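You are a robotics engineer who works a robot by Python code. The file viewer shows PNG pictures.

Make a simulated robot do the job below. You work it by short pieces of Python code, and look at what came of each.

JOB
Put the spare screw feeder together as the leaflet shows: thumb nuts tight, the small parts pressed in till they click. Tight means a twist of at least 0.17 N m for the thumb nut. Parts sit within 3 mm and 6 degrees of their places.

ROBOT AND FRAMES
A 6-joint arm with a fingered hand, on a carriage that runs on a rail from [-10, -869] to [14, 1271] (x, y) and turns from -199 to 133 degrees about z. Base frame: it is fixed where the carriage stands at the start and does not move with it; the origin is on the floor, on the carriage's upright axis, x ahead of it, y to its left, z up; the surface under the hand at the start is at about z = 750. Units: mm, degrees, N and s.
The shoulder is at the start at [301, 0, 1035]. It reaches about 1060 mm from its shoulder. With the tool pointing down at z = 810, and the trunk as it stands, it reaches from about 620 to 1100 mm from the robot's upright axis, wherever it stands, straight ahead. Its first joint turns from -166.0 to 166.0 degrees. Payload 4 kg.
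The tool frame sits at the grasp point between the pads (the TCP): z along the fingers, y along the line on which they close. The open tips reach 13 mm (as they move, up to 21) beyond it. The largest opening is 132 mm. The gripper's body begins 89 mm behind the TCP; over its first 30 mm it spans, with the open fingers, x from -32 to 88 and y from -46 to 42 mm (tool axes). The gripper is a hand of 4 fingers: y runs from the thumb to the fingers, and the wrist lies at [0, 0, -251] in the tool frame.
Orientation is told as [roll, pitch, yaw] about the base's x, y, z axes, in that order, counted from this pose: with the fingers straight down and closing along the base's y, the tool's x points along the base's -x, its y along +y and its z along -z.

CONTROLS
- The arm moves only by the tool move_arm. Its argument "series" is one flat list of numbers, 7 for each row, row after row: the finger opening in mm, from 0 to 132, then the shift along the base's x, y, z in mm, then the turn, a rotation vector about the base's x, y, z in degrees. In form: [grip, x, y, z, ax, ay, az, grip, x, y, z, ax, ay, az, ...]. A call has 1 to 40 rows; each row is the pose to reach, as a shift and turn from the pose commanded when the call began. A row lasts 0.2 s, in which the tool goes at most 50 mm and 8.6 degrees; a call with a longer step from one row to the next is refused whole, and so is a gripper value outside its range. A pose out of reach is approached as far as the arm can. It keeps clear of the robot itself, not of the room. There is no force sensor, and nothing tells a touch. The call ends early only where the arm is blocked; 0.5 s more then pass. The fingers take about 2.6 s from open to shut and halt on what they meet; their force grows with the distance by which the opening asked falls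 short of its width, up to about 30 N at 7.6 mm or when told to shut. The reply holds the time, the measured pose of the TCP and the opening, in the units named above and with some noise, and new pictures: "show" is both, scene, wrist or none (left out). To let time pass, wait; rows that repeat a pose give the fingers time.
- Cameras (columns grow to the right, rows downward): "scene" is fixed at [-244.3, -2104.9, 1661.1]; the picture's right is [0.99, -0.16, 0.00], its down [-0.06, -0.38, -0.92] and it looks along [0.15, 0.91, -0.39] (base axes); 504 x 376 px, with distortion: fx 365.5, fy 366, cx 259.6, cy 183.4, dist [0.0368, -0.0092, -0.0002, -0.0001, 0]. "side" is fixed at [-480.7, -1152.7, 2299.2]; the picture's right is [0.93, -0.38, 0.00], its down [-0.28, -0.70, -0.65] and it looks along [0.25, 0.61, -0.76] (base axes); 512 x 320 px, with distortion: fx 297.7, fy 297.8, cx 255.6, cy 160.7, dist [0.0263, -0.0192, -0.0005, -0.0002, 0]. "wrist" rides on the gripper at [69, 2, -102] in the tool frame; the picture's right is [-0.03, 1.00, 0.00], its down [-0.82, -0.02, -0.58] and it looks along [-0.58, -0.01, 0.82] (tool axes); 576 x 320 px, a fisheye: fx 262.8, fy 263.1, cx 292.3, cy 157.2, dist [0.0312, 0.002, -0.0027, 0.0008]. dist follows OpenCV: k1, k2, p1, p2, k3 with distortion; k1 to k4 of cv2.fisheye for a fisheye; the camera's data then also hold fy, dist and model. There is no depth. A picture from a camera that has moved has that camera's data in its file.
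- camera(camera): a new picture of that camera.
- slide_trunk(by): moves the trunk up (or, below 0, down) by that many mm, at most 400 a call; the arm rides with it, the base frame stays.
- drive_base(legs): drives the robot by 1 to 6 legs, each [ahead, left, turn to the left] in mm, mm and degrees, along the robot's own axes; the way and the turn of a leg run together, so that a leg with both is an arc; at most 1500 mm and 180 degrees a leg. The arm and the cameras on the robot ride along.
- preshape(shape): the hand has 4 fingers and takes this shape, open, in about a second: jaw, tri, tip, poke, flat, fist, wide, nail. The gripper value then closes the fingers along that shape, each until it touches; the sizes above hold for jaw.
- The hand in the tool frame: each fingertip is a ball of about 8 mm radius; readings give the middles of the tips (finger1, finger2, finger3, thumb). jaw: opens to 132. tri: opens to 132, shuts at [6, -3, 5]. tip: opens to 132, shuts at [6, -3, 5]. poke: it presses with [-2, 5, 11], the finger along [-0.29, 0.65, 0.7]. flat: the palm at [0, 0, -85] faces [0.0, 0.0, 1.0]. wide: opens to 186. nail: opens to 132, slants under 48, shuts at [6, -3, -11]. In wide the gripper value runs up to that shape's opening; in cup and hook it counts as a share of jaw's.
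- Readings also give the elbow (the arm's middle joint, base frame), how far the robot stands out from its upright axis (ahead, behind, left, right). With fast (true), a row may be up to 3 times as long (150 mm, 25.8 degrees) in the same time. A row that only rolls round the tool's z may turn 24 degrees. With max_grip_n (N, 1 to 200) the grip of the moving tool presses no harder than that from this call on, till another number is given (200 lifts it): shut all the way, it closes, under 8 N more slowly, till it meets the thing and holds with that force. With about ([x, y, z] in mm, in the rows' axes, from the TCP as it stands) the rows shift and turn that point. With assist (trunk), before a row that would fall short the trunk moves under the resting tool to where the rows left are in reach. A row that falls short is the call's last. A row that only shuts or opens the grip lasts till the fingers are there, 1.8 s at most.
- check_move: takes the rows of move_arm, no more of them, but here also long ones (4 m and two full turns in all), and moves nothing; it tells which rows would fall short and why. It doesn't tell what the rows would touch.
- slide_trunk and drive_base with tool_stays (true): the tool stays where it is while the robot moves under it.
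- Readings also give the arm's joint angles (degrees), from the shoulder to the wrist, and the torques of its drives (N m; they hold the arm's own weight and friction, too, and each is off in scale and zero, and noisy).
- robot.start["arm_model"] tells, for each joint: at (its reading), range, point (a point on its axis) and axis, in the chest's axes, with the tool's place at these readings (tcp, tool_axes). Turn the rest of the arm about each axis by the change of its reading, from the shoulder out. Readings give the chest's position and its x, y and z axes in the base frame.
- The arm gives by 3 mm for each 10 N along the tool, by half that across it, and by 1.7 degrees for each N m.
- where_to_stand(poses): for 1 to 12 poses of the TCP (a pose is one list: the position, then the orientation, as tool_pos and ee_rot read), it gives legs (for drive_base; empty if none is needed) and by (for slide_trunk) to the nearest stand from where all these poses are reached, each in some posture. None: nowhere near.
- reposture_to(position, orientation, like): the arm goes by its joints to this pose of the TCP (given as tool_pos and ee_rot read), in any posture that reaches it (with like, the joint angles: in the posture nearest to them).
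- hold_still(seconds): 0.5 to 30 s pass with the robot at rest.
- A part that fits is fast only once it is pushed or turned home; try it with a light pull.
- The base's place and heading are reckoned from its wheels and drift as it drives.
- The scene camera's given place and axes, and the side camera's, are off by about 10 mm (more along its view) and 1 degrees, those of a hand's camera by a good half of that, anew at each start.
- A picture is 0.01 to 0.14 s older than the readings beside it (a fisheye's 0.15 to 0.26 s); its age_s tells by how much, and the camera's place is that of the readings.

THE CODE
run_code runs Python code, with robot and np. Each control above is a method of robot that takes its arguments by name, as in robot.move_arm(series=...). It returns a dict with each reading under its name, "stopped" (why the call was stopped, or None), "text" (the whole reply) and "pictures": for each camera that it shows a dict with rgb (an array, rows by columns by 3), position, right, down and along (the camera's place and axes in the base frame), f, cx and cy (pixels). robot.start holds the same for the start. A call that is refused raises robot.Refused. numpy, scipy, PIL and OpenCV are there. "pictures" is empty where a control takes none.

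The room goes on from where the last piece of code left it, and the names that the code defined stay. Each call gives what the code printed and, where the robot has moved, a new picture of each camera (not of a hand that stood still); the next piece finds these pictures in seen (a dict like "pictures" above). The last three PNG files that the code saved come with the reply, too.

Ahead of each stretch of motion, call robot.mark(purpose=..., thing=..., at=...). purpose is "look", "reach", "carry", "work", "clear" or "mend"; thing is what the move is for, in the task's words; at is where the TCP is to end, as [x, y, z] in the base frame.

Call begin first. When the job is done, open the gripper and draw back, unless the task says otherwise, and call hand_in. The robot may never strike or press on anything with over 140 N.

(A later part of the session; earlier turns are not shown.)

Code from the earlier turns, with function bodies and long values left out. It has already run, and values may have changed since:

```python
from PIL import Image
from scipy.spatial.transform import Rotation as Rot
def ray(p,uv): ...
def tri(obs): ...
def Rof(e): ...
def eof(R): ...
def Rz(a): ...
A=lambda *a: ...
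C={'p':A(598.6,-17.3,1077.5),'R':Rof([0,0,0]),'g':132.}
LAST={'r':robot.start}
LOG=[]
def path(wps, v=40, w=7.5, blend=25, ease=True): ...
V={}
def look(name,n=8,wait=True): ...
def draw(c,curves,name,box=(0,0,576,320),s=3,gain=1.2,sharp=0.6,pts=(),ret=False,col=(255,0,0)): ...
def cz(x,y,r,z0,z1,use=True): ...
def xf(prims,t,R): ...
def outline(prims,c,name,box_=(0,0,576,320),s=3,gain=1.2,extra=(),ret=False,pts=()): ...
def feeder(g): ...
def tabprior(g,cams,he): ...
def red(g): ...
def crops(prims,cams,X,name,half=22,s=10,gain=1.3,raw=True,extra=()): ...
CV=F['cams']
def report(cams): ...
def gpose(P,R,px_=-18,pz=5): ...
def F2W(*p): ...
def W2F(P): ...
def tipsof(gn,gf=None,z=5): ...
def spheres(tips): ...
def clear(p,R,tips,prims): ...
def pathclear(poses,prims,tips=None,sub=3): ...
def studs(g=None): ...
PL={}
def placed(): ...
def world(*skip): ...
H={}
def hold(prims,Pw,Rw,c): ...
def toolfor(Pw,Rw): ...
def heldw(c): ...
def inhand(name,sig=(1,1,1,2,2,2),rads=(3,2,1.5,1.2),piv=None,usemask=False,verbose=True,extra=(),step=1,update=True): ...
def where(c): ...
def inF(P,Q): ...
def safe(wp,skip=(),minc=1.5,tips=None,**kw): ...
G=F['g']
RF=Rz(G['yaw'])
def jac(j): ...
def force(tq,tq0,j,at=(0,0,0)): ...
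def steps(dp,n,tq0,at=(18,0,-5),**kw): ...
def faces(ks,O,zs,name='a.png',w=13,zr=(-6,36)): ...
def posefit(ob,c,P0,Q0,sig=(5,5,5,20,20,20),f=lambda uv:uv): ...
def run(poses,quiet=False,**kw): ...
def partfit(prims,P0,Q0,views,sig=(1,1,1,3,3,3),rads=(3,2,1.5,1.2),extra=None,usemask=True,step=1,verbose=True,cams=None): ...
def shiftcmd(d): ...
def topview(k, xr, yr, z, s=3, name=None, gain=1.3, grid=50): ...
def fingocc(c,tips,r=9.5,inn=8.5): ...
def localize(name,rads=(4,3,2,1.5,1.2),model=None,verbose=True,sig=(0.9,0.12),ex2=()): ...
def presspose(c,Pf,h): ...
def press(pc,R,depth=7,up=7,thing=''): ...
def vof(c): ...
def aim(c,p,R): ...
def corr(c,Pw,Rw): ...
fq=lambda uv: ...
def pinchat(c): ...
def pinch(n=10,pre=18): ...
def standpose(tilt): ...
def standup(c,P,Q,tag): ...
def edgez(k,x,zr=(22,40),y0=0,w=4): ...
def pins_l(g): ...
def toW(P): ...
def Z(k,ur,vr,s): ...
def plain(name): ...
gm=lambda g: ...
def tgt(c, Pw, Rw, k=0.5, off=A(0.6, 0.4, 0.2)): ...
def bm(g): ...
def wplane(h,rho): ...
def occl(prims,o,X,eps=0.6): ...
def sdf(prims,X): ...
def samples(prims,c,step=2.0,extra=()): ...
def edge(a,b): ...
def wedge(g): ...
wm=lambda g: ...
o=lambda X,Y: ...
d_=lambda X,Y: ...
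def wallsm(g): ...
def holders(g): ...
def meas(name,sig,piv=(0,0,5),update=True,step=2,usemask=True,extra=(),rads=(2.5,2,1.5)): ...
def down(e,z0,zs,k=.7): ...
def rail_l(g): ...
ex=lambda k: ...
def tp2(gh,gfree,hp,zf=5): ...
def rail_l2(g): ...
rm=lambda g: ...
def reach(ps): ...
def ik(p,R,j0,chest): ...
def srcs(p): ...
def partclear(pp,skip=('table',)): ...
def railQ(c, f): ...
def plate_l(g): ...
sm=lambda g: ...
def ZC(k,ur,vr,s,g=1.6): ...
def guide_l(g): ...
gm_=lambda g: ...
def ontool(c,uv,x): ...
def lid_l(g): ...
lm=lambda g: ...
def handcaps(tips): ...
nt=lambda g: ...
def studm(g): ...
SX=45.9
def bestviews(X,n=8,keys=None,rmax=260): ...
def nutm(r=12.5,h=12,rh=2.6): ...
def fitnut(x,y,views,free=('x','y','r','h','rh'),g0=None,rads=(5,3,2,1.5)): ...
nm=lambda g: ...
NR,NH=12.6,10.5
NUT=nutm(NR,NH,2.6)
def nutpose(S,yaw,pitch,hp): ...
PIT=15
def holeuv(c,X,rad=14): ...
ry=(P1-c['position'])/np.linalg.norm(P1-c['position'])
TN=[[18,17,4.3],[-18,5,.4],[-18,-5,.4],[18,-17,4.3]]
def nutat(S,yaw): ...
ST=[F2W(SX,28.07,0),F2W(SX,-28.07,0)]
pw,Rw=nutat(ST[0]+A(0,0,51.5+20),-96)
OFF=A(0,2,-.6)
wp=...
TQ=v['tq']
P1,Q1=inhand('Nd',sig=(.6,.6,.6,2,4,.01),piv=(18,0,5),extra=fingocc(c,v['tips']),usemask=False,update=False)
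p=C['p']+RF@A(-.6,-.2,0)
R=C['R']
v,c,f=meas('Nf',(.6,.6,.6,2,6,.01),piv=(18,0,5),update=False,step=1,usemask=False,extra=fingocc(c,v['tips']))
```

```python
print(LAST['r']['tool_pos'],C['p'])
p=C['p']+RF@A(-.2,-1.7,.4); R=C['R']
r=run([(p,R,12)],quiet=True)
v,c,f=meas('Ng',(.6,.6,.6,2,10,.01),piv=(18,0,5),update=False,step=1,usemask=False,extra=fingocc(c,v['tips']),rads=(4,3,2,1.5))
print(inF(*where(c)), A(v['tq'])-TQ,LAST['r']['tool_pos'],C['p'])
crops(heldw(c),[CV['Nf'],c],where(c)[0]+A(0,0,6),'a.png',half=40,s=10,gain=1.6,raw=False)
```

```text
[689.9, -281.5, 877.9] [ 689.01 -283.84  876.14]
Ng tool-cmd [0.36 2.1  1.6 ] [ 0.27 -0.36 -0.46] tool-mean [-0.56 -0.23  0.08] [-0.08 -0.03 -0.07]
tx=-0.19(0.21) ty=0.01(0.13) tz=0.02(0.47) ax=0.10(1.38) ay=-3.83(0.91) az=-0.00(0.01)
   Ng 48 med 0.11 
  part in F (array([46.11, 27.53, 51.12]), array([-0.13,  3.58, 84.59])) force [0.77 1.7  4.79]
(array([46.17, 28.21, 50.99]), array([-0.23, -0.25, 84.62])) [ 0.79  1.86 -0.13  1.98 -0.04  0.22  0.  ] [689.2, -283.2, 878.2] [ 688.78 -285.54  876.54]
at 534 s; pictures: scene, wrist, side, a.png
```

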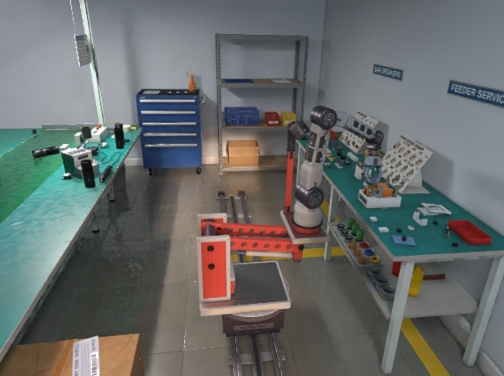

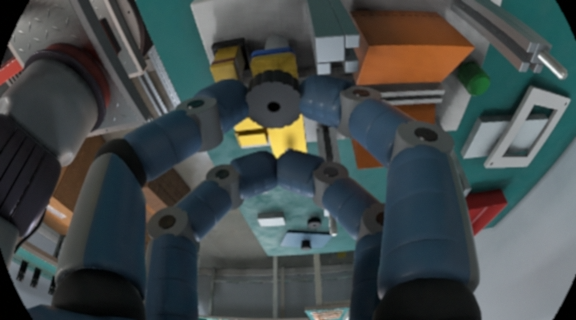

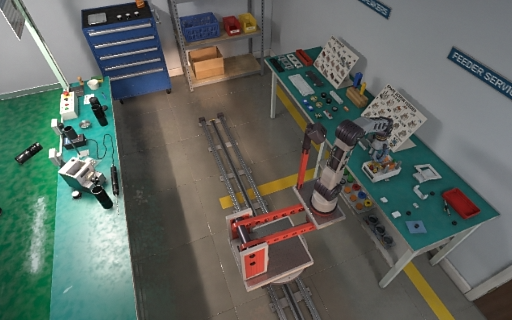

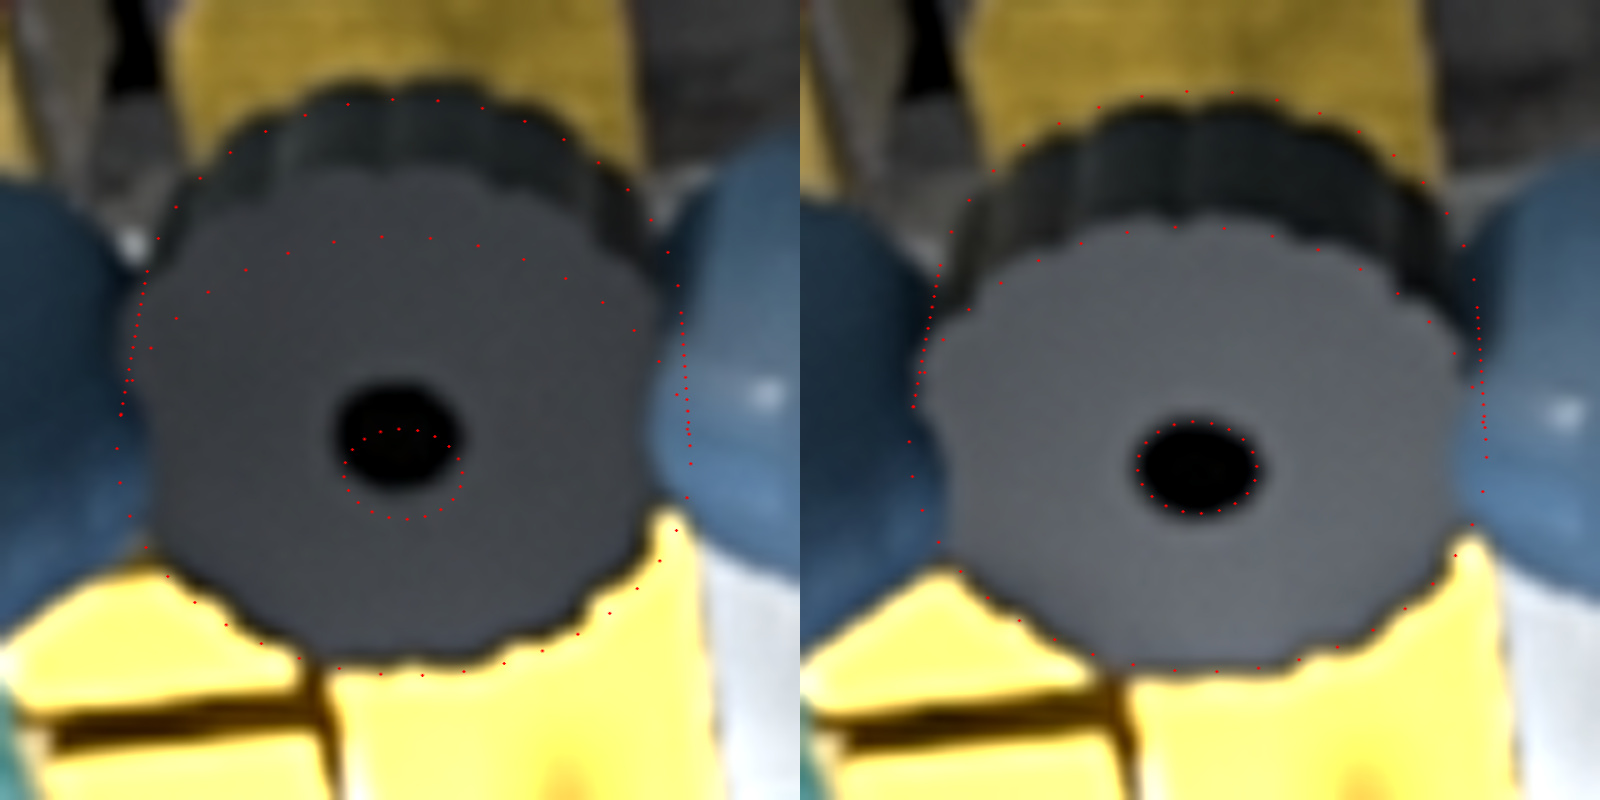

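```python
for p_,R_,r_ in LOG[-26:]:
    print(round(r_['t']),p_.round(0),eof(R_).round(0),'err',(A(r_['tool_pos'])-p_).round(1),Rot.from_matrix(Rof(r_['ee_rot'])@R_.T).as_rotvec(degrees=True).round(1),'j',A(r_['joint angles']).round(0),'tq',A(r_['joint torques']).round(2), A(r_['chest position']))
```

```text
485 [ 776. -730.  746.] [ -0.   0. -87.] err [-0.6  2.4  0.9] [-0.  -0.2 -0.4] j [ 41.  34.   0.  88.  -0.  58. -43.] tq [  0.09 -21.22   0.04  -4.35  -0.02   0.21   0.  ] [ 311.7 -329.7  835.5]
486 [ 776. -730.  768.] [ -0.   0. -87.] err [ 0.1  1.4 -0.8] [ 0.  -0.2 -0.3] j [ 41.  33.   0.  86.  -0.  61. -43.] tq [  0.18 -22.82   0.19  -5.34  -0.02   0.22  -0.01] [ 311.8 -329.8  835.4]
491 [ 690. -299.  878.] [  0.   0. -92.] err [ 0.4  2.  -2.2] [-0.1 -0.3 -0.3] j [ -5.  -2.   0. 119.  -0.  63.   8.] tq [  0.66 -10.49   0.19  -5.24   0.09  -0.01  -0.03] [ 311.7 -329.8  835.4]
492 [ 691. -298.  863.] [ -0.   0. -92.] err [-0.8  2.3  0.8] [-0.1 -0.3 -0.1] j [ -5.  -1.   0. 120.   0.  61.   7.] tq [  0.16 -10.43   0.15  -5.4    0.01   0.17  -0.05] [ 311.7 -329.8  835.4]
494 [ 691. -298.  854.] [ -0.   0. -92.] err [-0.1  2.4 -1.3] [-0.1 -0.3 -0.1] j [ -5.  -1.   0. 121.   0.  59.   7.] tq [  0.43 -10.42   0.19  -5.02   0.     0.03  -0.03] [ 311.8 -329.8  835.4]
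495 [ 691. -298.  843.] [ -0.   0. -92.] err [ 0.2  1.9 -0.9] [-0.1 -0.3 -0.1] j [ -5.  -0.   0. 122.   0.  58.   7.] tq [  0.21 -10.79   0.24  -5.03  -0.02   0.02   0.01] [ 311.8 -329.8  835.4]
496 [ 691. -298.  843.] [ -0.   0. -92.] err [ 0.1  1.9 -0.6] [-0.1 -0.3 -0.1] j [ -5.  -0.   0. 122.   0.  58.   7.] tq [  0.3  -10.39   0.23  -5.15  -0.01   0.08  -0.01] [ 311.7 -329.8  835.4]
498 [ 691. -298.  877.] [ -0.   0. -92.] err [ 0.8  1.  -0.3] [-0.1 -0.3 -0.1] j [ -5.  -2.   0. 119.   0.  63.   7.] tq [-0.07 -9.6   0.28 -5.49 -0.04  0.17  0.04] [ 311.7 -329.8  835.4]
500 [ 740. -400.  935.] [  0.   4. -94.] err [ 0.6  1.1 -1.4] [ 0.2 -0.  -0.2] j [ 12.   3.   0. 104.   4.  74.  -8.] tq [ -0.66 -12.91   0.24  -5.47   0.02   0.02   0.04] [ 311.7 -329.7  835.4]
504 [ 825. -454.  793.] [  0.  10. -96.] err [ 1.4  2.2 -1.5] [-0.1  0.2 -0.4] j [ 18.  22.   0. 101.  11.  59. -17.] tq [  0.11 -19.42   0.24  -4.86   0.11   0.13   0.02] [ 311.8 -329.8  835.4]
505 [ 825. -454.  768.] [  0.  10. -96.] err [0.4 1.5 1.4] [-0.3 -0.3 -0.4] j [ 18.  24.   0. 103.  12.  56. -19.] tq [ -0.34 -17.34   0.16  -4.3    0.    -0.09   0.02] [ 311.7 -329.7  835.5]
507 [ 825. -454.  768.] [  0.  10. -96.] err [ 1.   0.9 -0.7] [-0.3 -0.2 -0.2] j [ 18.  24.   0. 103.  12.  55. -19.] tq [  0.13 -19.33   0.23  -4.68   0.13   0.22   0.03] [ 311.7 -329.8  835.4]
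512 [ 688. -297.  889.] [  0.  10. 179.] err [ 1.1  2.7 -0.1] [-0.4  0.3 -0.3] j [ -7.  -8.   0. 123.  -2.  55.  99.] tq [ 0.44 -8.7   0.22 -6.03 -0.01 -0.12 -0.03] [ 311.8 -329.7  835.4]
513 [ 688. -300.  881.] [  0.  10. 179.] err [1.  3.  0.8] [-0.1 -0.  -0.4] j [ -6.  -8.   0. 125.  -2.  53.  98.] tq [ 0.34 -7.56  0.15 -5.51 -0.1  -0.28 -0.01] [ 311.8 -329.8  835.4]
514 [ 688. -299.  874.] [  0.  10. 180.] err [ 0.3  1.3 -1.5] [-0.  -0.  -0.3] j [ -6.  -8.   0. 126.  -2.  52.  98.] tq [ 0.2  -8.32  0.24 -5.54 -0.16 -0.3   0.03] [ 311.8 -329.7  835.4]
516 [ 688. -299.  862.] [  0.  10. 180.] err [1.  3.  0.2] [-0.  -0.  -0.3] j [ -6.  -7.   0. 127.  -2.  50.  97.] tq [-0.36 -8.42  0.08 -5.55 -0.15 -0.25  0.05] [ 311.8 -329.8  835.4]
517 [ 688. -299.  861.] [  0.  10. 180.] err [0.6 1.3 0.4] [-0.1 -0.  -0.3] j [ -6.  -7.   0. 127.  -2.  50.  98.] tq [ 0.08 -8.25  0.19 -5.43 -0.13 -0.3   0.06] [ 311.8 -329.7  835.4]
518 [ 688. -299.  861.] [  0.  10. 180.] err [0.6 1.3 0.6] [-0.  -0.  -0.3] j [ -6.  -7.   0. 127.  -2.  50.  98.] tq [-0.01 -8.13  0.23 -5.37 -0.07 -0.17  0.01] [ 311.7 -329.8  835.4]
519 [ 680. -303.  916.] [   0.   10. -172.] err [ 0.3  2.3 -1.1] [ 0.1 -0.2 -0.4] j [ -4. -11.   0. 122.   0.  59.  87.] tq [ 0.63 -6.62  0.09 -5.88  0.07 -0.11 -0.01] [ 311.8 -329.8  835.4]
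523 [ 836. -668.  792.] [   0.  -15. -130.] err [-0.1  0.4 -0.9] [-0.2 -0.4 -0.1] j [ 27.  35.   0.  81. -16.  68.  20.] tq [ -0.12 -23.84   0.19  -5.12  -0.24   0.1    0.  ] [ 311.8 -329.7  835.4]
525 [ 834. -671.  771.] [  -0.  -15. -130.] err [ 0.1  3.8 -1.6] [-0.2 -0.2 -0. ] j [ 27.  36.   0.  82. -16.  66.  20.] tq [  0.47 -22.65   0.2   -5.07  -0.18   0.07  -0.03] [ 311.7 -329.7  835.4]
526 [ 834. -672.  770.] [  -0.  -15. -130.] err [ 0.3  2.7 -0.8] [-0.1 -0.2 -0.1] j [ 27.  36.   0.  82. -16.  66.  20.] tq [  0.18 -24.     0.15  -5.52  -0.3    0.25   0.  ] [ 311.7 -329.8  835.4]
530 [ 689. -286.  899.] [ -0. -15. -96.] err [-0.2 -0.3 -0.4] [ 0.1 -0.1 -0.2] j [-16.  -0.   0. 114. -15.  72.  28.] tq [  0.82 -10.27   0.09  -5.35  -0.23   0.17  -0.05] [ 311.8 -329.8  835.4]
532 [ 690. -284.  881.] [ -0. -15. -96.] err [1.1 0.9 0.9] [ 0.1 -0.2 -0.4] j [-16.   1.   0. 116. -15.  70.  28.] tq [ -0.38 -11.17   0.19  -5.07  -0.25   0.16   0.03] [ 311.7 -329.8  835.4]
533 [ 689. -284.  876.] [ -0. -15. -96.] err [0.9 2.6 1.8] [ 0.2 -0.3 -0.4] j [-16.   1.   0. 116. -15.  69.  29.] tq [ 1.28 -9.94  0.19 -3.28 -0.07  0.57 -0.06] [ 311.7 -329.7  835.5]
534 [ 689. -286.  877.] [ -0. -15. -96.] err [0.4 2.3 1.7] [ 0.4 -0.4 -0.4] j [-16.   1.   0. 116. -15.  69.  28.] tq [ 1.44 -9.38  0.3  -3.18 -0.23  0.42 -0.06] [ 311.6 -329.7  835.5]
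at 534 s; pictures: none, as the robot has not moved
```

```python
OFF=A(-.1,1.7,-.6)
def arc(S,y0,y1,z0,z1,g,w=7.5,ramp=1.5):
    tot=abs(y1-y0)/w; n=int(np.ceil(tot+ramp)); tt=np.linspace(0,n,n*20+1); vel=np.minimum(1,np.minimum(tt,n-tt)/ramp)
    s=np.concatenate([[0],np.cumsum((vel[1:]+vel[:-1])/2)]); s=(s/s[-1])[20::20]; out=[]
    for t in s:
        p,R=nutat(S+A(0,0,z0+(z1-z0)*t),y0+(y1-y0)*t); out.append((p-OFF,R,g))
    return out
def wrench(tq,tq0,j,at=(0,0,0)):
    J=jac(j); Jf=J[:,:3]+np.cross(J[:,3:],A(at)/1000); M=np.hstack([Jf,J[:,3:]]); w=1/A(.3,.5,1e3,.3,.08,.08,.03)
    Mm=np.vstack([M*w[:,None],np.diag([0,0,0,20,20,0.])]); return np.linalg.lstsq(Mm,np.r_[-(A(tq)-A(tq0))*w,np.zeros(6)],rcond=None)[0]
ps=arc(ST[0],-96,-180,49.2,48.8,12); print(ps[0][0]-C['p'],pathclear(ps,world('table'),TN))
robot.mark(purpose='work',thing='thumb nut',at=list(ps[-1][0]))
r=run(ps)
v=look('Nh'); c=localize('Nh')
P1,Q1=inhand('Nh',sig=(.6,.6,.6,2,10,.01),piv=(18,0,5),extra=fingocc(c,v['tips']),usemask=False,update=False,rads=(4,3,2,1.5))
print(inF(P1,Q1), inF(*where(c)),v['tq'],v['j'])
outline(xf(NUT,P1,Q1)+feeder(G)+PL['studs']+PL['guide']+studs(),c,'a.png',s=3)
```

```text
[-0.31  0.4   0.46] (np.float64(5.3), 'row', 12, 'of', 13, 'prim', array([ 718., -237.,  845.]), 'hand', array([ 18., -35., -12.]))
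t 537.4 pos [675.8, -269.0, 876.0] rot [0.3, -15.3, 179.8] grip 21.9 stop None | cmd [ 675.9 -270.4  876.6] [ -0.1 -15.1 180. ]
Nh tool-cmd [-0.6   2.11 -0.98] [-0.35  0.13 -0.08] tool-mean [-0.56  1.04  0.24] [-0.04  0.03 -0.04]
tx=0.09(0.22) ty=-0.10(0.17) tz=0.26(0.47) ax=-0.04(1.54) ay=-7.33(1.71) az=0.00(0.01)
   Nh 44 med 0.27 
(array([44.41, 28.43, 48.33]), array([-0.39,  7.46,  0.72])) (array([45.35, 28.34, 48.39]), array([-0.35,  0.13,  0.74])) [0.15, -12.76, 0.24, -5.24, -0.05, 0.18, -0.03] [-8.2, 5.6, 0.0, 111.4, 2.0, 78.1, 97.7]
at 538 s; pictures: scene, wrist, side, a.png
```

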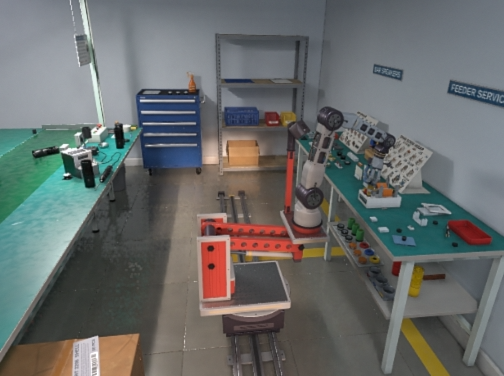

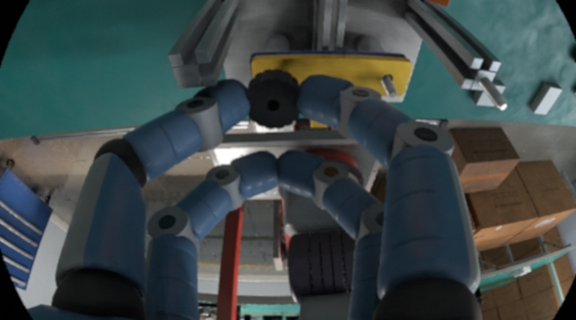

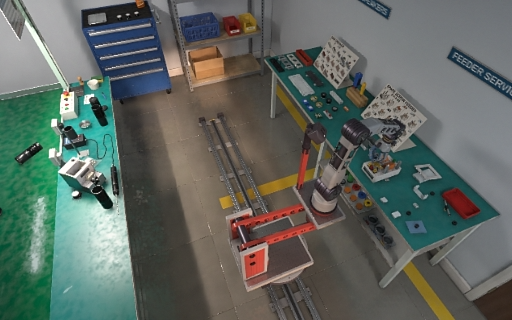

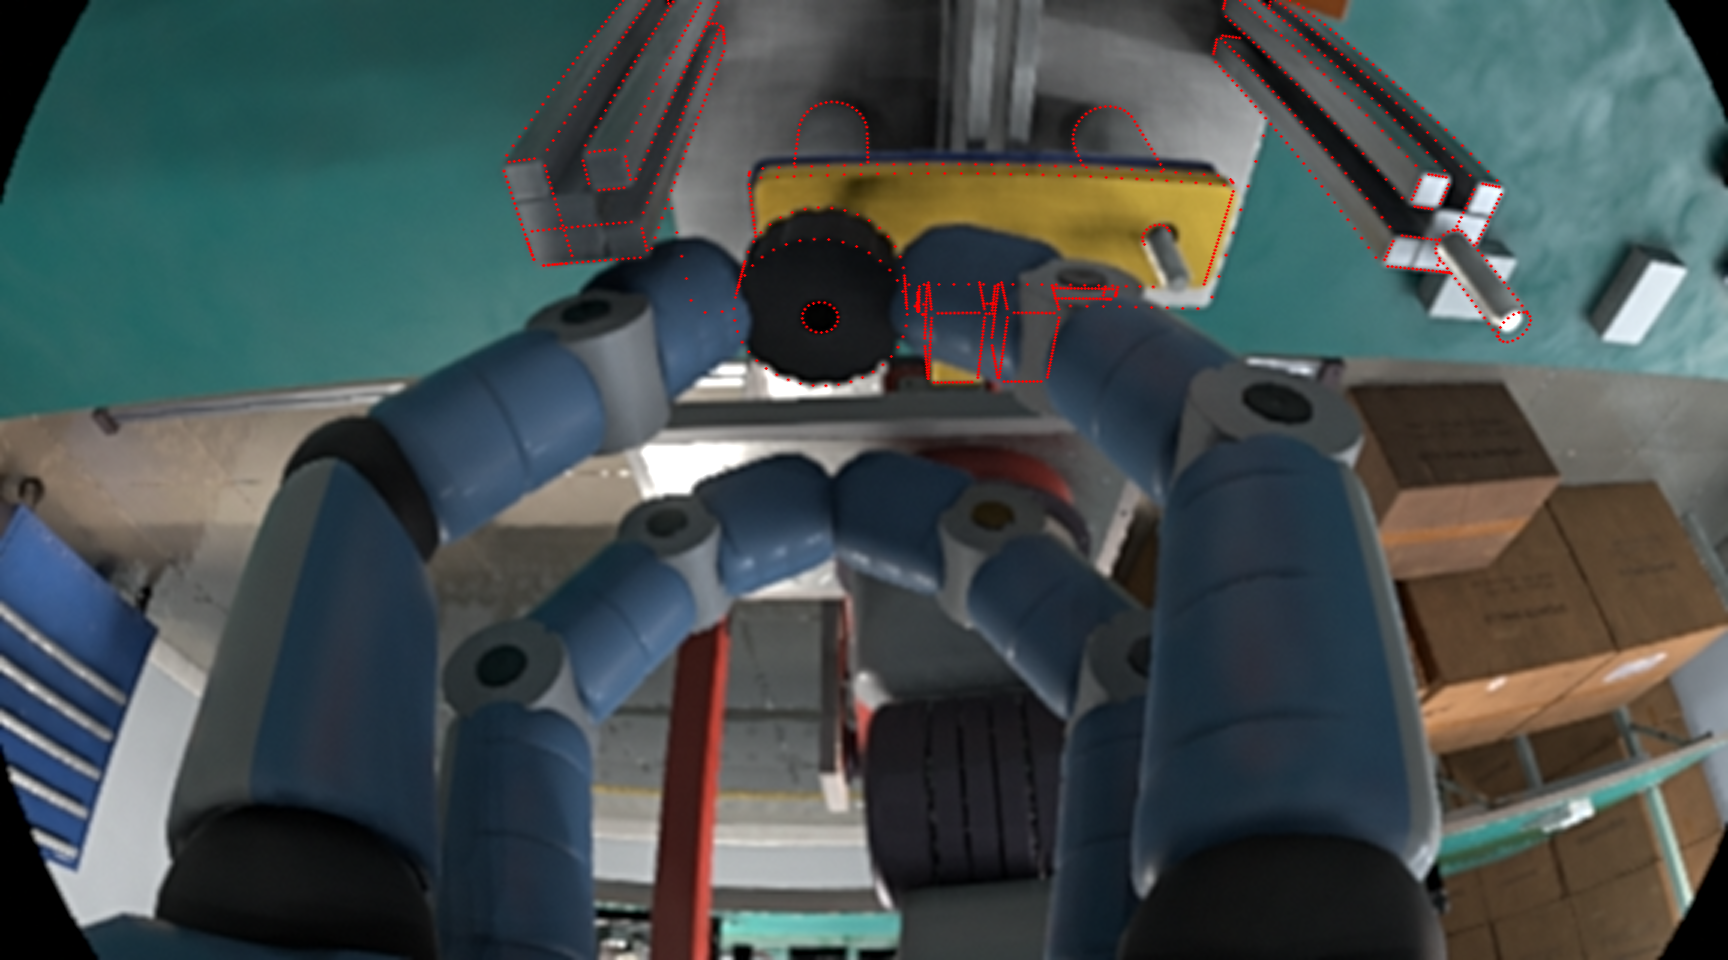

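```python
TQ=v['tq']; TQB={-180:TQ,-96:V['Ne']['tq']}
p=C['p']+RF@A(.5,0,0); R=C['R']
r=run([(p+A(0,0,-1),R,12),(p+A(0,0,-3.5),R,12)],quiet=True)
v,c,f=meas('Ni',(.6,.6,.6,2,10,.01),piv=(18,0,5),update=False,step=1,usemask=False,extra=fingocc(c,v['tips']),rads=(4,3,2,1.5))
print(inF(*where(c)), A(v['tq'])-TQ,A(LAST['r']['tool_pos'])-C['p'])
Image.fromarray(np.hstack([draw(CV[k],[],'',(234,60,314,140),10,3,ret=True) for k in('Nh','Ni')])).save('a.png')
```

```text
Ni tool-cmd [-0.47  1.93  0.06] [-0.37  0.09 -0.04] tool-mean [-0.58  1.08 -0.29] [-0.01  0.02 -0.  ]
tx=0.10(0.21) ty=-0.11(0.16) tz=0.09(0.46) ax=0.51(1.43) ay=-14.76(1.38) az=-0.00(0.01)
   Ni 50 med 0.25 
  part in F (array([44.17, 28.34, 46.39]), array([ 0.11, 14.85,  0.64])) force [-0.19 -0.33  1.01]
(array([46.  , 28.18, 45.93]), array([-0.37,  0.09,  0.78])) [ 0.16  0.33 -0.18  0.22  0.1  -0.13  0.03] [0.5  1.58 0.88]
at 539 s; pictures: scene, wrist, side, a.png
```

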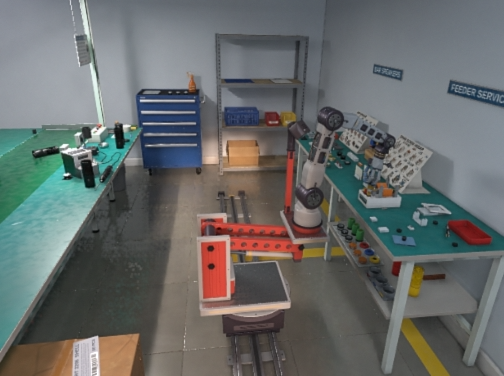

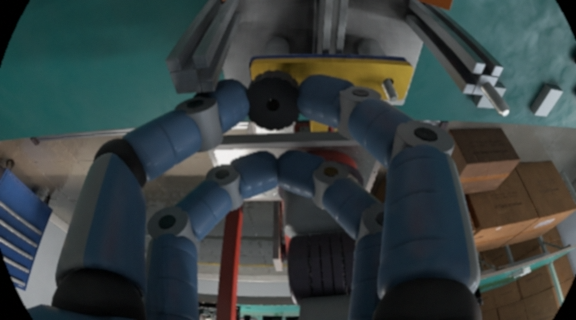

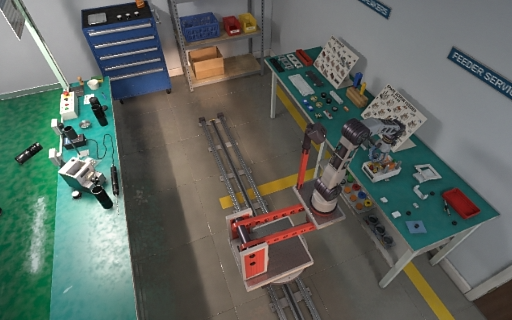

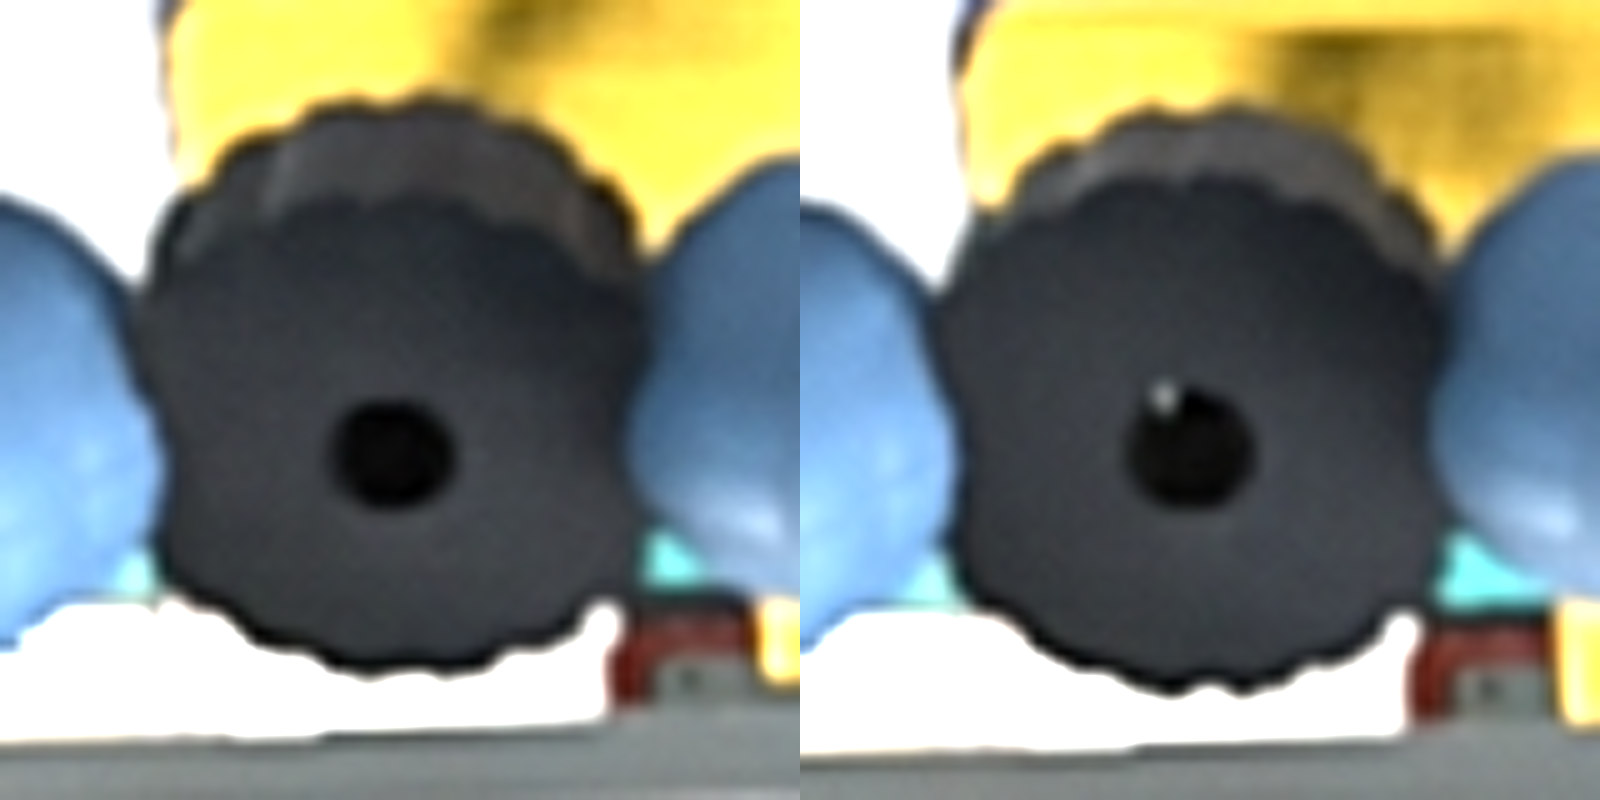

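```python
r=run([(C['p'],C['R'],22),(C['p'],C['R'],31)],quiet=True)
Hn=dict(H)
v=look('Nj'); c=localize('Nj')
def nutfit(name,S,z,sig=(1,1,4,4,4,.01),occ=True):
    c=CV[name]; P0=S+A(0,0,z); uv=holeuv(c,P0+A(0,0,NH),rad=22); r_=ray(c,uv); o=c['position']
    t=((S-o)[:2]@r_[:2])/(r_[:2]@r_[:2]); X=o+t*r_; print('hole ray meets axis at',W2F(X))
    P0=A(X[0],X[1],X[2]-NH); P1,Q1=partfit(NUT,P0,np.eye(3),[name],sig=sig,usemask=False,extra=fingocc(c,V[name]['tips']),rads=(2.5,2,1.5))
    print('nut in F',W2F(P1),'axis',Q1[:,2]); return P1,Q1
Image.fromarray(np.hstack([draw(CV[k],[],'',(224,30,324,140),8,2.5,ret=True) for k in('Ni','Nj')])).save('a.png')
P1,Q1=nutfit('Nj',ST[0],44)
```

```text
Nj tool-cmd [-0.31  1.94 -0.45] [-0.38  0.13 -0.05] tool-mean [-0.65  1.01 -0.03] [-0.02  0.01  0.01]
hole ray meets axis at [45.9  28.07 55.2 ]
tx=-1.40(0.44) ty=0.22(0.15) tz=-2.03(0.47) ax=0.08(0.99) ay=-0.76(0.96) az=0.00(0.01)
   Nj 87 med 0.21 
nut in F [44.5  28.27 42.67] axis [-0.01 -0.    1.  ]
at 541 s; pictures: scene, wrist, side, a.png
```

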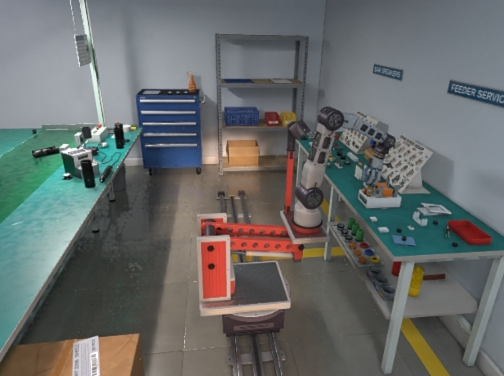

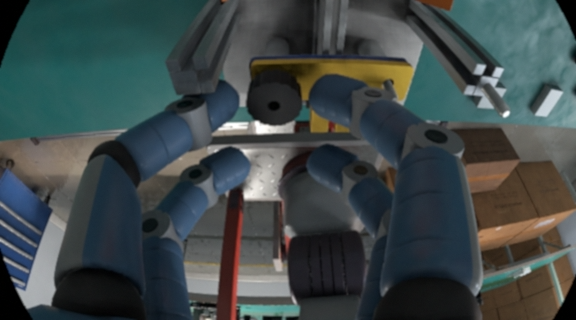

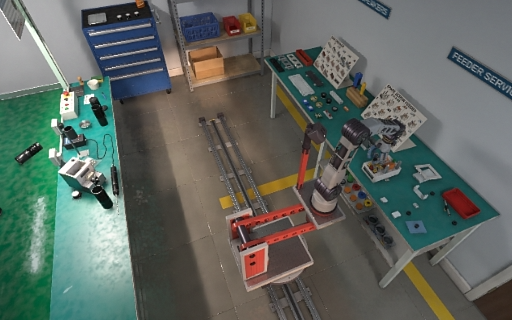

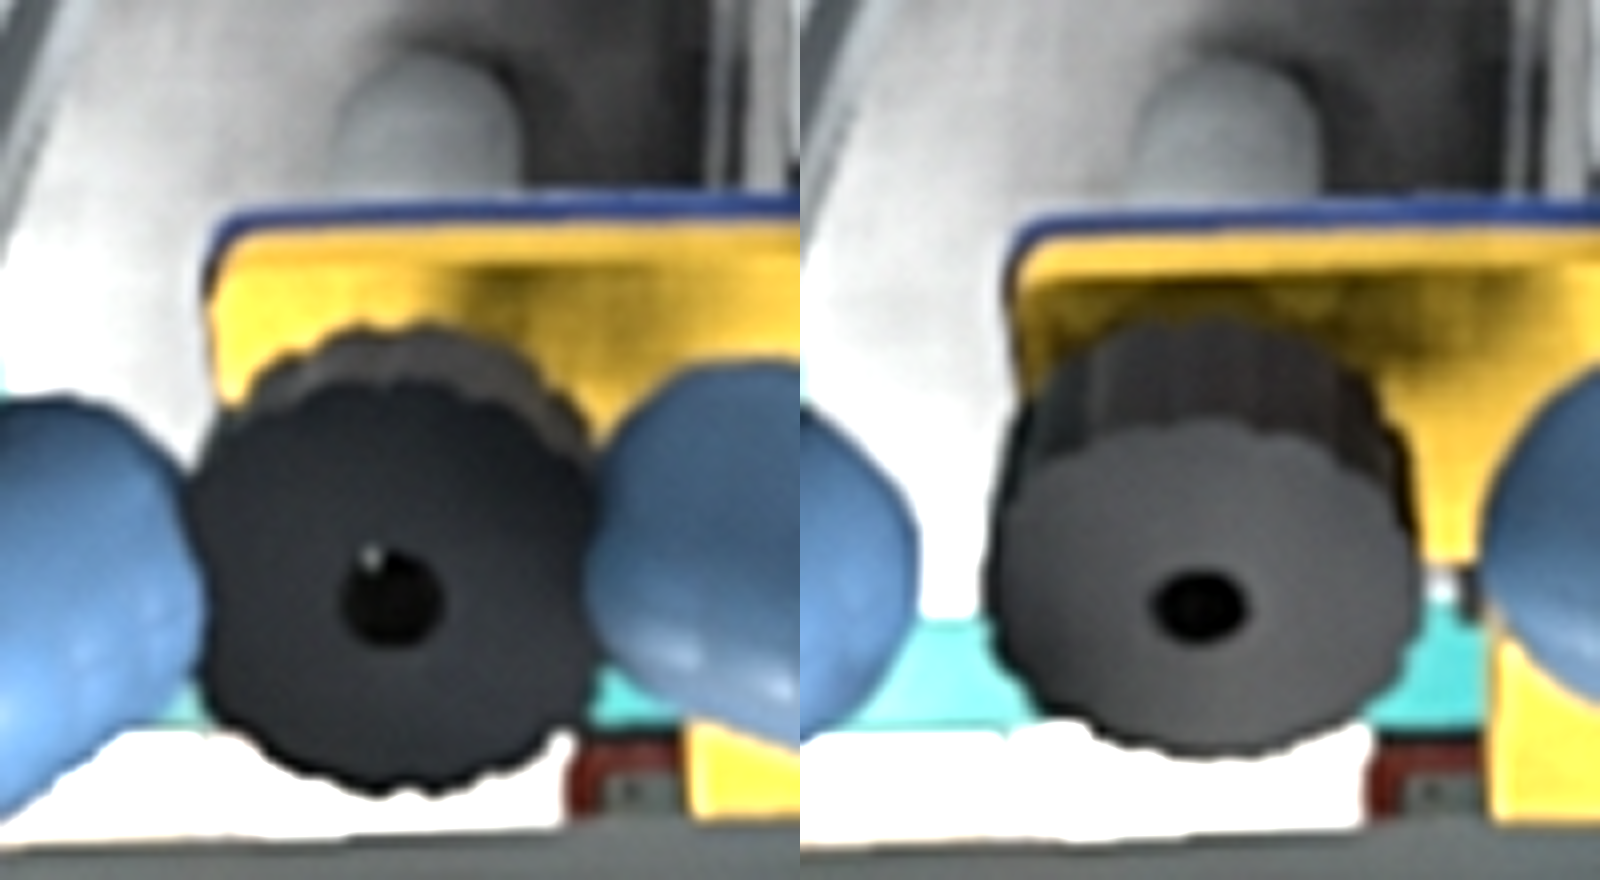

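```python
H.clear()
def arc(S,y0,y1,z0,z1,g,hp=18,pit=None,w=8.2,ramp=1.5,d=(0,0,0)):
    pit=PIT if pit is None else pit
    tot=abs(y1-y0)/w; n=int(np.ceil(tot+ramp)); tt=np.linspace(0,n,n*20+1); vel=np.minimum(1,np.minimum(tt,n-tt)/ramp)
    s=np.concatenate([[0],np.cumsum((vel[1:]+vel[:-1])/2)]); s=(s/s[-1])[20::20]; out=[]
    for t in s:
        R=Rof([0,-pit*np.sign(hp),y0+(y1-y0)*t]); out.append((gpose(S+A(0,0,z0+(z1-z0)*t),R,hp,4.5)-OFF+A(d),R,g))
    return out
print('pinch now',W2F(c['tp']+c['tR']@A(18,0,4.5)))
ps=arc(ST[0],-180,-91,53,50.5,31); print(ps[0][0]-C['p'],pathclear(ps,world('table'),tipsof(31)))
r=run(ps)
v=look('Nk'); c=localize('Nk'); P1,Q1=nutfit('Nk',ST[0],44)
X,e=tri([(CV[k],holeuv(CV[k],ST[0]+A(0,0,54.5))) for k in('Nj','Nk')]); print(W2F(X),e,'pinch',W2F(c['tp']+c['tR']@A(18,0,4.5)),v['tq'])
outline(xf(NUT,P1,Q1)+feeder(G)+PL['guide']+studs(),c,'a.png',s=3)
```

```text
pinch now [47.53 28.36 53.51]
[-1.86 -0.82 -0.5 ] (np.float64(5.7), 'row', 7, 'of', 13, 'prim', array([ 690., -325.,  851.]), 'hand', array([-18.,  24.,   5.]))
t 544.2 pos [691.0, -284.7, 869.5] rot [0.1, -15.2, -91.3] grip 31.2 stop None | cmd [ 690.5 -286.7  870.2] [  0. -15. -91.]
Nk tool-cmd [-0.34  0.8  -0.66] [-0.21 -0.06 -0.47] tool-mean [-0.74 -0.33  0.04] [-0.04  0.   -0.11]
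hole ray meets axis at [45.94 28.06 55.24]
tx=-0.33(0.16) ty=-1.53(0.49) tz=-1.90(0.52) ax=-0.25(0.86) ay=0.71(0.96) az=-0.00(0.01)
   Nk 93 med 0.3 
nut in F [45.64 26.53 42.84] axis [0.01 0.   1.  ]
[45.94 28.07 55.24] [array([0., 0.]), array([ 0., -0.])] pinch [45.82 27.13 50.38] [0.21, -10.84, 0.16, -5.34, -0.3, 0.24, 0.05]
at 545 s; pictures: scene, wrist, side, a.png
```

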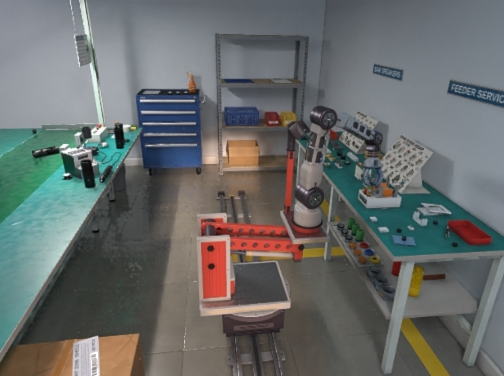

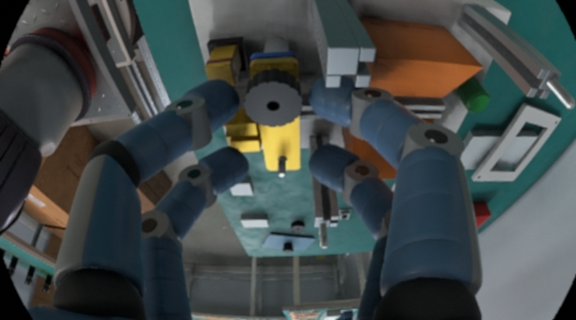

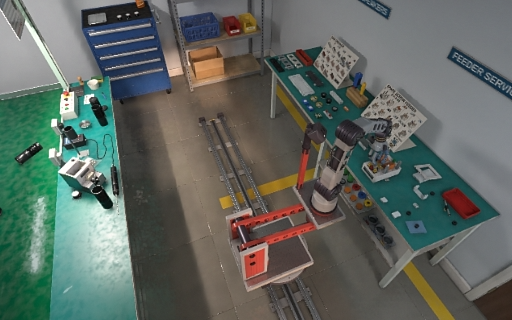

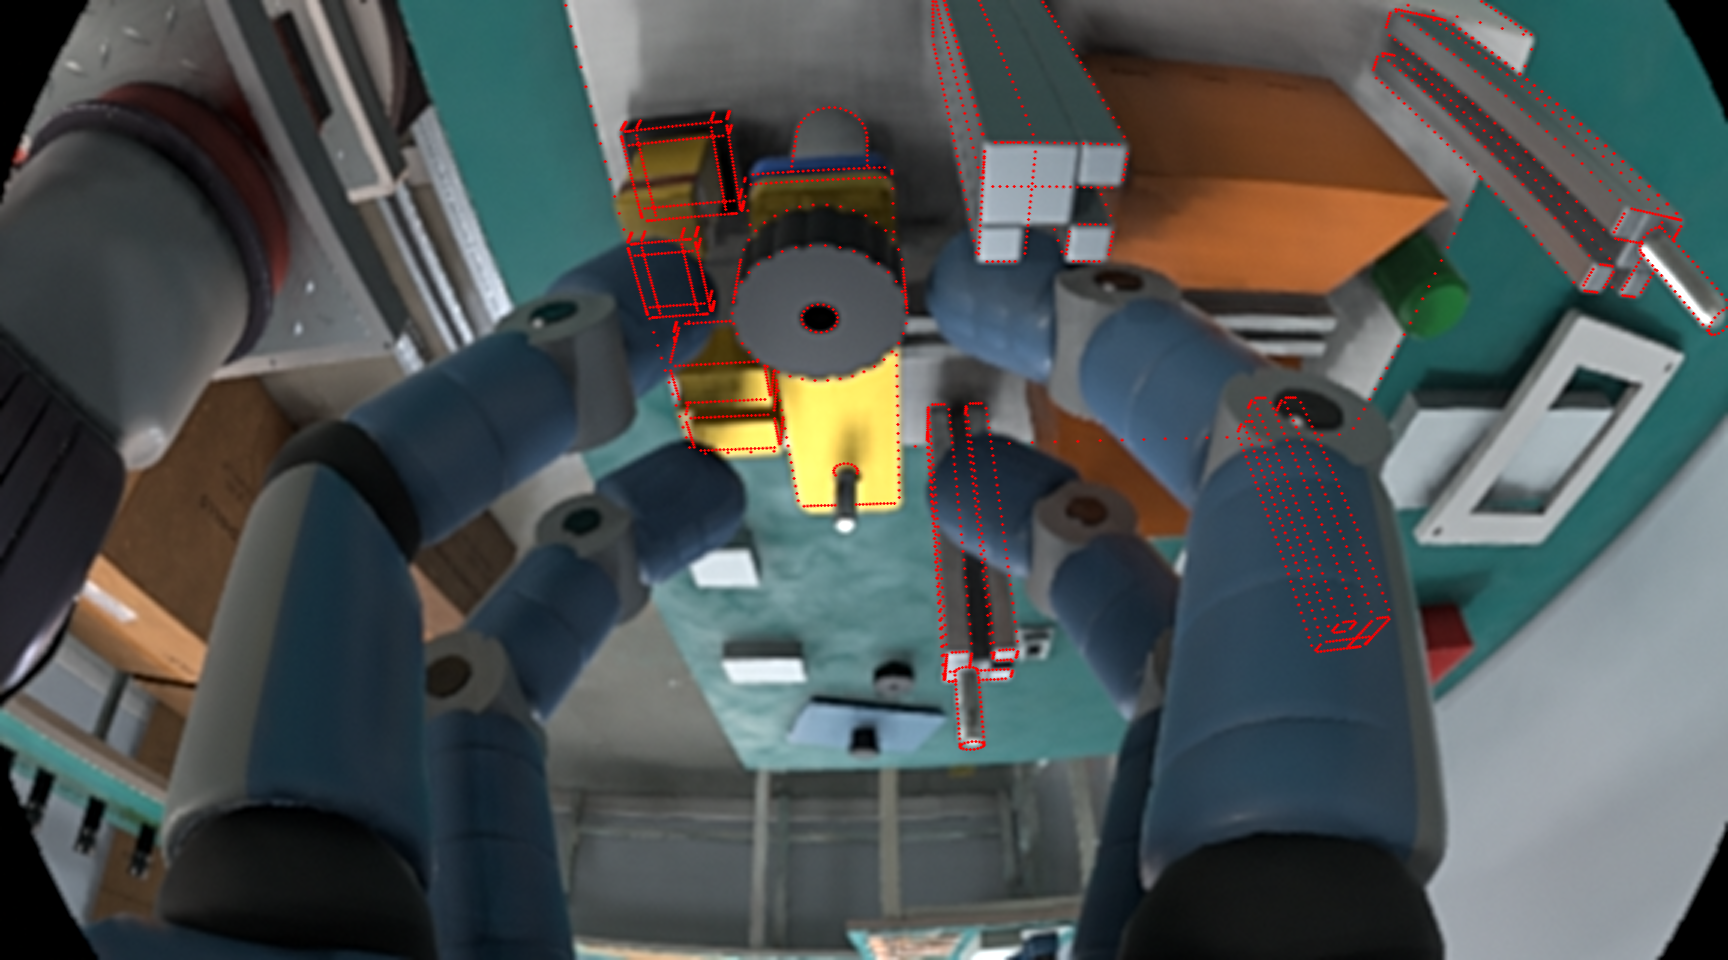

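```python
NR,NH=12.35,10.3; NUT=nutm(NR,NH,2.6)
def nuttop(name,S,z):
    c=CV[name]; uv=holeuv(c,S+A(0,0,z),rad=10); r_=ray(c,uv); o=c['position']
    t=((S-o)[:2]@r_[:2])/(r_[:2]@r_[:2]); X=o+t*r_; return W2F(X)[2],np.linalg.norm((X-S)[:2])
NS={'i':0}
def stroke(S,y0,y1,z0,z1,hp=18,pit=None,grip=20,g=10):
    r=run([(C['p'],C['R'],g)],quiet=True,max_grip_n=grip)
    r=run(arc(S,y0,y1,z0,z1,g,hp,pit),quiet=True); return r
def tqavg(n=1): return np.mean([robot.hold_still(seconds=.5)['joint torques'] for _ in range(n)],0)
def peek(name,S,z):
    v=look(name,wait=False); c=localize(name,verbose=False); zt,e=nuttop(name,S,z); return v,c,zt,e
TQB[-91]=v['tq']
r=stroke(ST[0],-91,-183,50.5,49.7); tq1=r['joint torques']; j1=r['joint angles']
v,c,zt,e=peek('Nl',ST[0],55); print('held top',zt,e,v['tips'],'pinch',W2F(c['tp']+c['tR']@A(18,0,4.5)))
r=run([(C['p'],C['R'],31)],quiet=True)
v=look('Nm'); c=localize('Nm'); print('free top',nuttop('Nm',ST[0],55),'wrench',wrench(tq1,v['tq'],j1,ST[0]+A(0,0,50)-c['tp']),tq1,v['tq'])
Image.fromarray(np.hstack([draw(CV[k],[],'',(224,30,324,140),6,2.5,ret=True) for k in('Nj','Nl','Nm')])).save('a.png')
```

```text
held top 52.67351773529549 0.3934460919608636 [[18.3, 16.6, 5.1], [-17.8, 4.9, 1.9], [-18.8, -5.7, 1.1], [17.8, -16.7, 5.1]] pinch [46.43 28.02 48.75]
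Nm tool-cmd [-0.75  1.71 -0.5 ] [-0.25  0.21 -0.22] tool-mean [-1.28  0.73 -0.21] [-0.01  0.04  0.01]
free top (np.float64(55.080767092305905), np.float64(0.0033744191858689388)) wrench [-0.64  2.03  0.5  -0.02  0.    0.01] [1.45, -12.97, 0.14, -4.98, -0.43, 0.25, 0.03] [0.21, -12.86, 0.25, -5.11, 0.02, 0.39, 0.0]
at 551 s; pictures: scene, wrist, side, a.png
```

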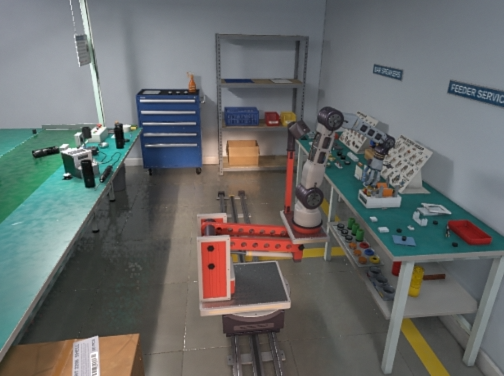

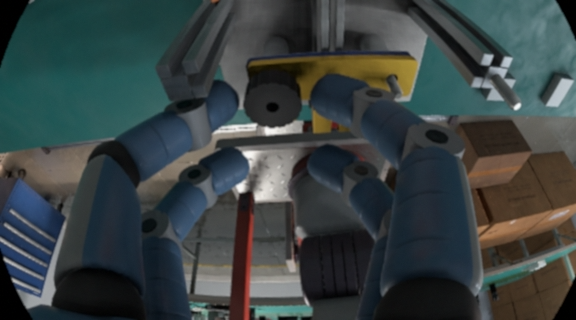

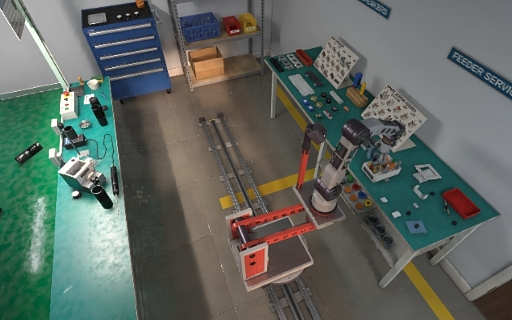

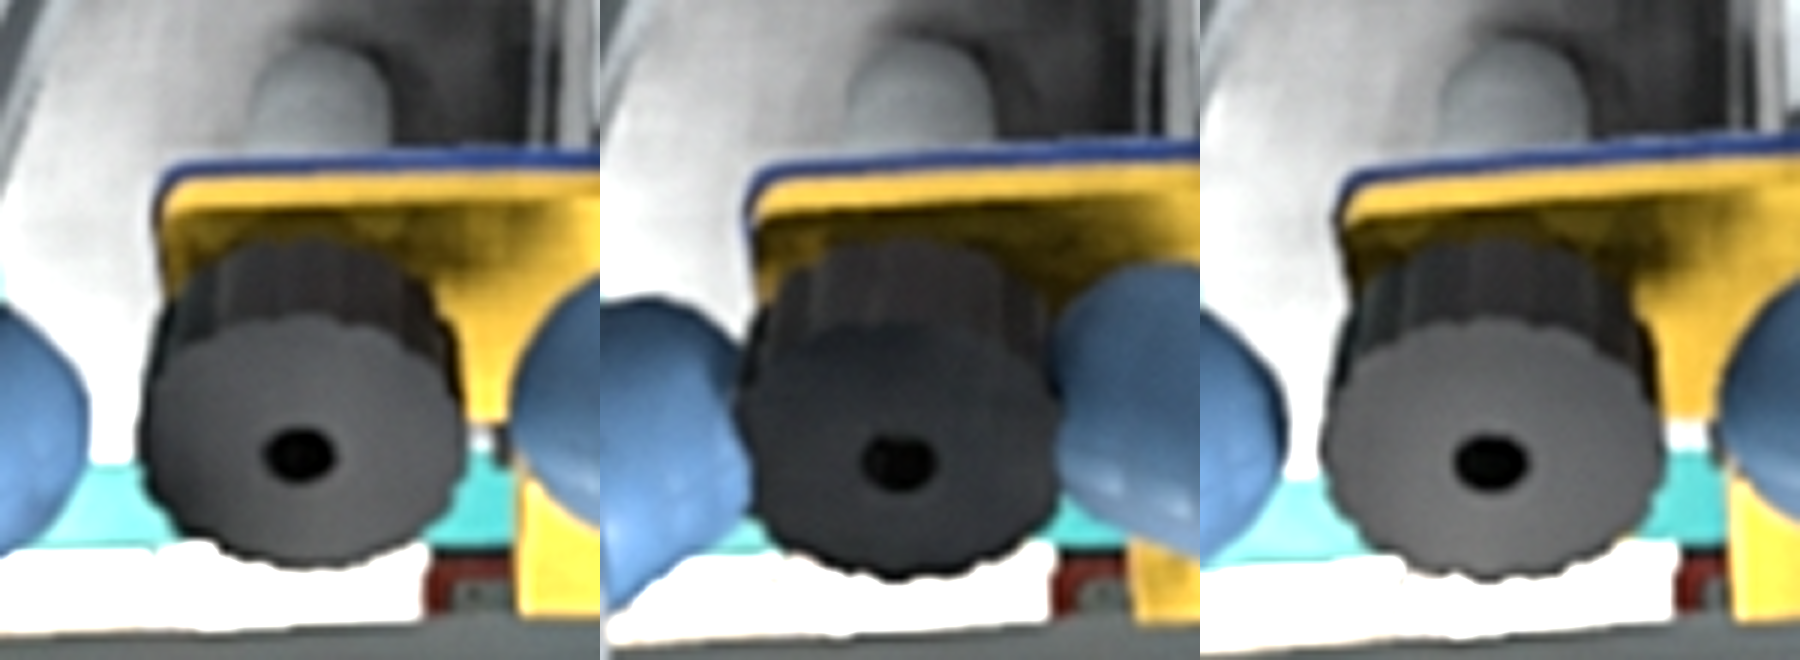

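```python
TQB[-183]=v['tq']
def cycle(S,ya,yb,zp,press_=2.0,dz=.5,hp=18,pit=None,grip=20,zt=55,g=10,go=31,back=True,tag=None):
    NS['i']+=1; n='K%d'%NS['i']
    if back:
        z0=W2F(C['p']+OFF+C['R']@A(hp,0,4.5))[2]; y0=eof(C['R'])[2]; y0=yb+((y0-yb+180)%360-180)
        run(arc(S,y0,ya,z0,zp,go,hp,pit),quiet=True)
    va,ca,za,ea=peek(n+'a',S,zt)
    run([(C['p'],C['R'],g)],quiet=True,max_grip_n=grip)
    ps=arc(S,ya,yb,zp,zp-dz,g,hp,pit); ps=[(p-A(0,0,press_*min(1,(i+1)/2)),R,g_) for i,(p,R,g_) in enumerate(ps)]
    r=run(ps,quiet=True); tq1=r['joint torques']; j1=r['joint angles']
    vb,cb,zb,eb=peek(n+'b',S,zt)
    run([(C['p'],C['R'],go)],quiet=True)
    vc=look(n+'c'); cc=localize(n+'c',verbose=False); zc,ec=nuttop(n+'c',S,zt)
    w_=wrench(tq1,vc['tq'],j1,S+A(0,0,zp)-cc['tp'])
    print(n,'t',round(LAST['r']['t']),'top before %.2f held %.2f after %.2f (%.2f)'%(za,zb,zc,ec),'pinch',W2F(ca['tp']+ca['tR']@A(hp,0,4.5)).round(1),W2F(cb['tp']+cb['tR']@A(hp,0,4.5)).round(1),'F',w_[:3].round(1),'Mz %.3f'%w_[5],'j7',tq1[6],vc['tq'][6])
    return n,zc,w_
n,zc,w_=cycle(ST[0],-91,-183,51,2.0)
Image.fromarray(np.hstack([draw(CV[n+k],[],'',(224,30,324,140),6,2.5,ret=True) for k in 'abc'])).save('a.png')
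```

```text
K1 t 561 top before 54.94 held 54.71 after 54.80 (0.01) pinch [46.8 27.5 50.3] [45.4 28.1 49.2] F [ 0.  -0.8  0.6] Mz 0.035 j7 0.0 0.0
at 561 s; pictures: scene, wrist, side, a.png
```

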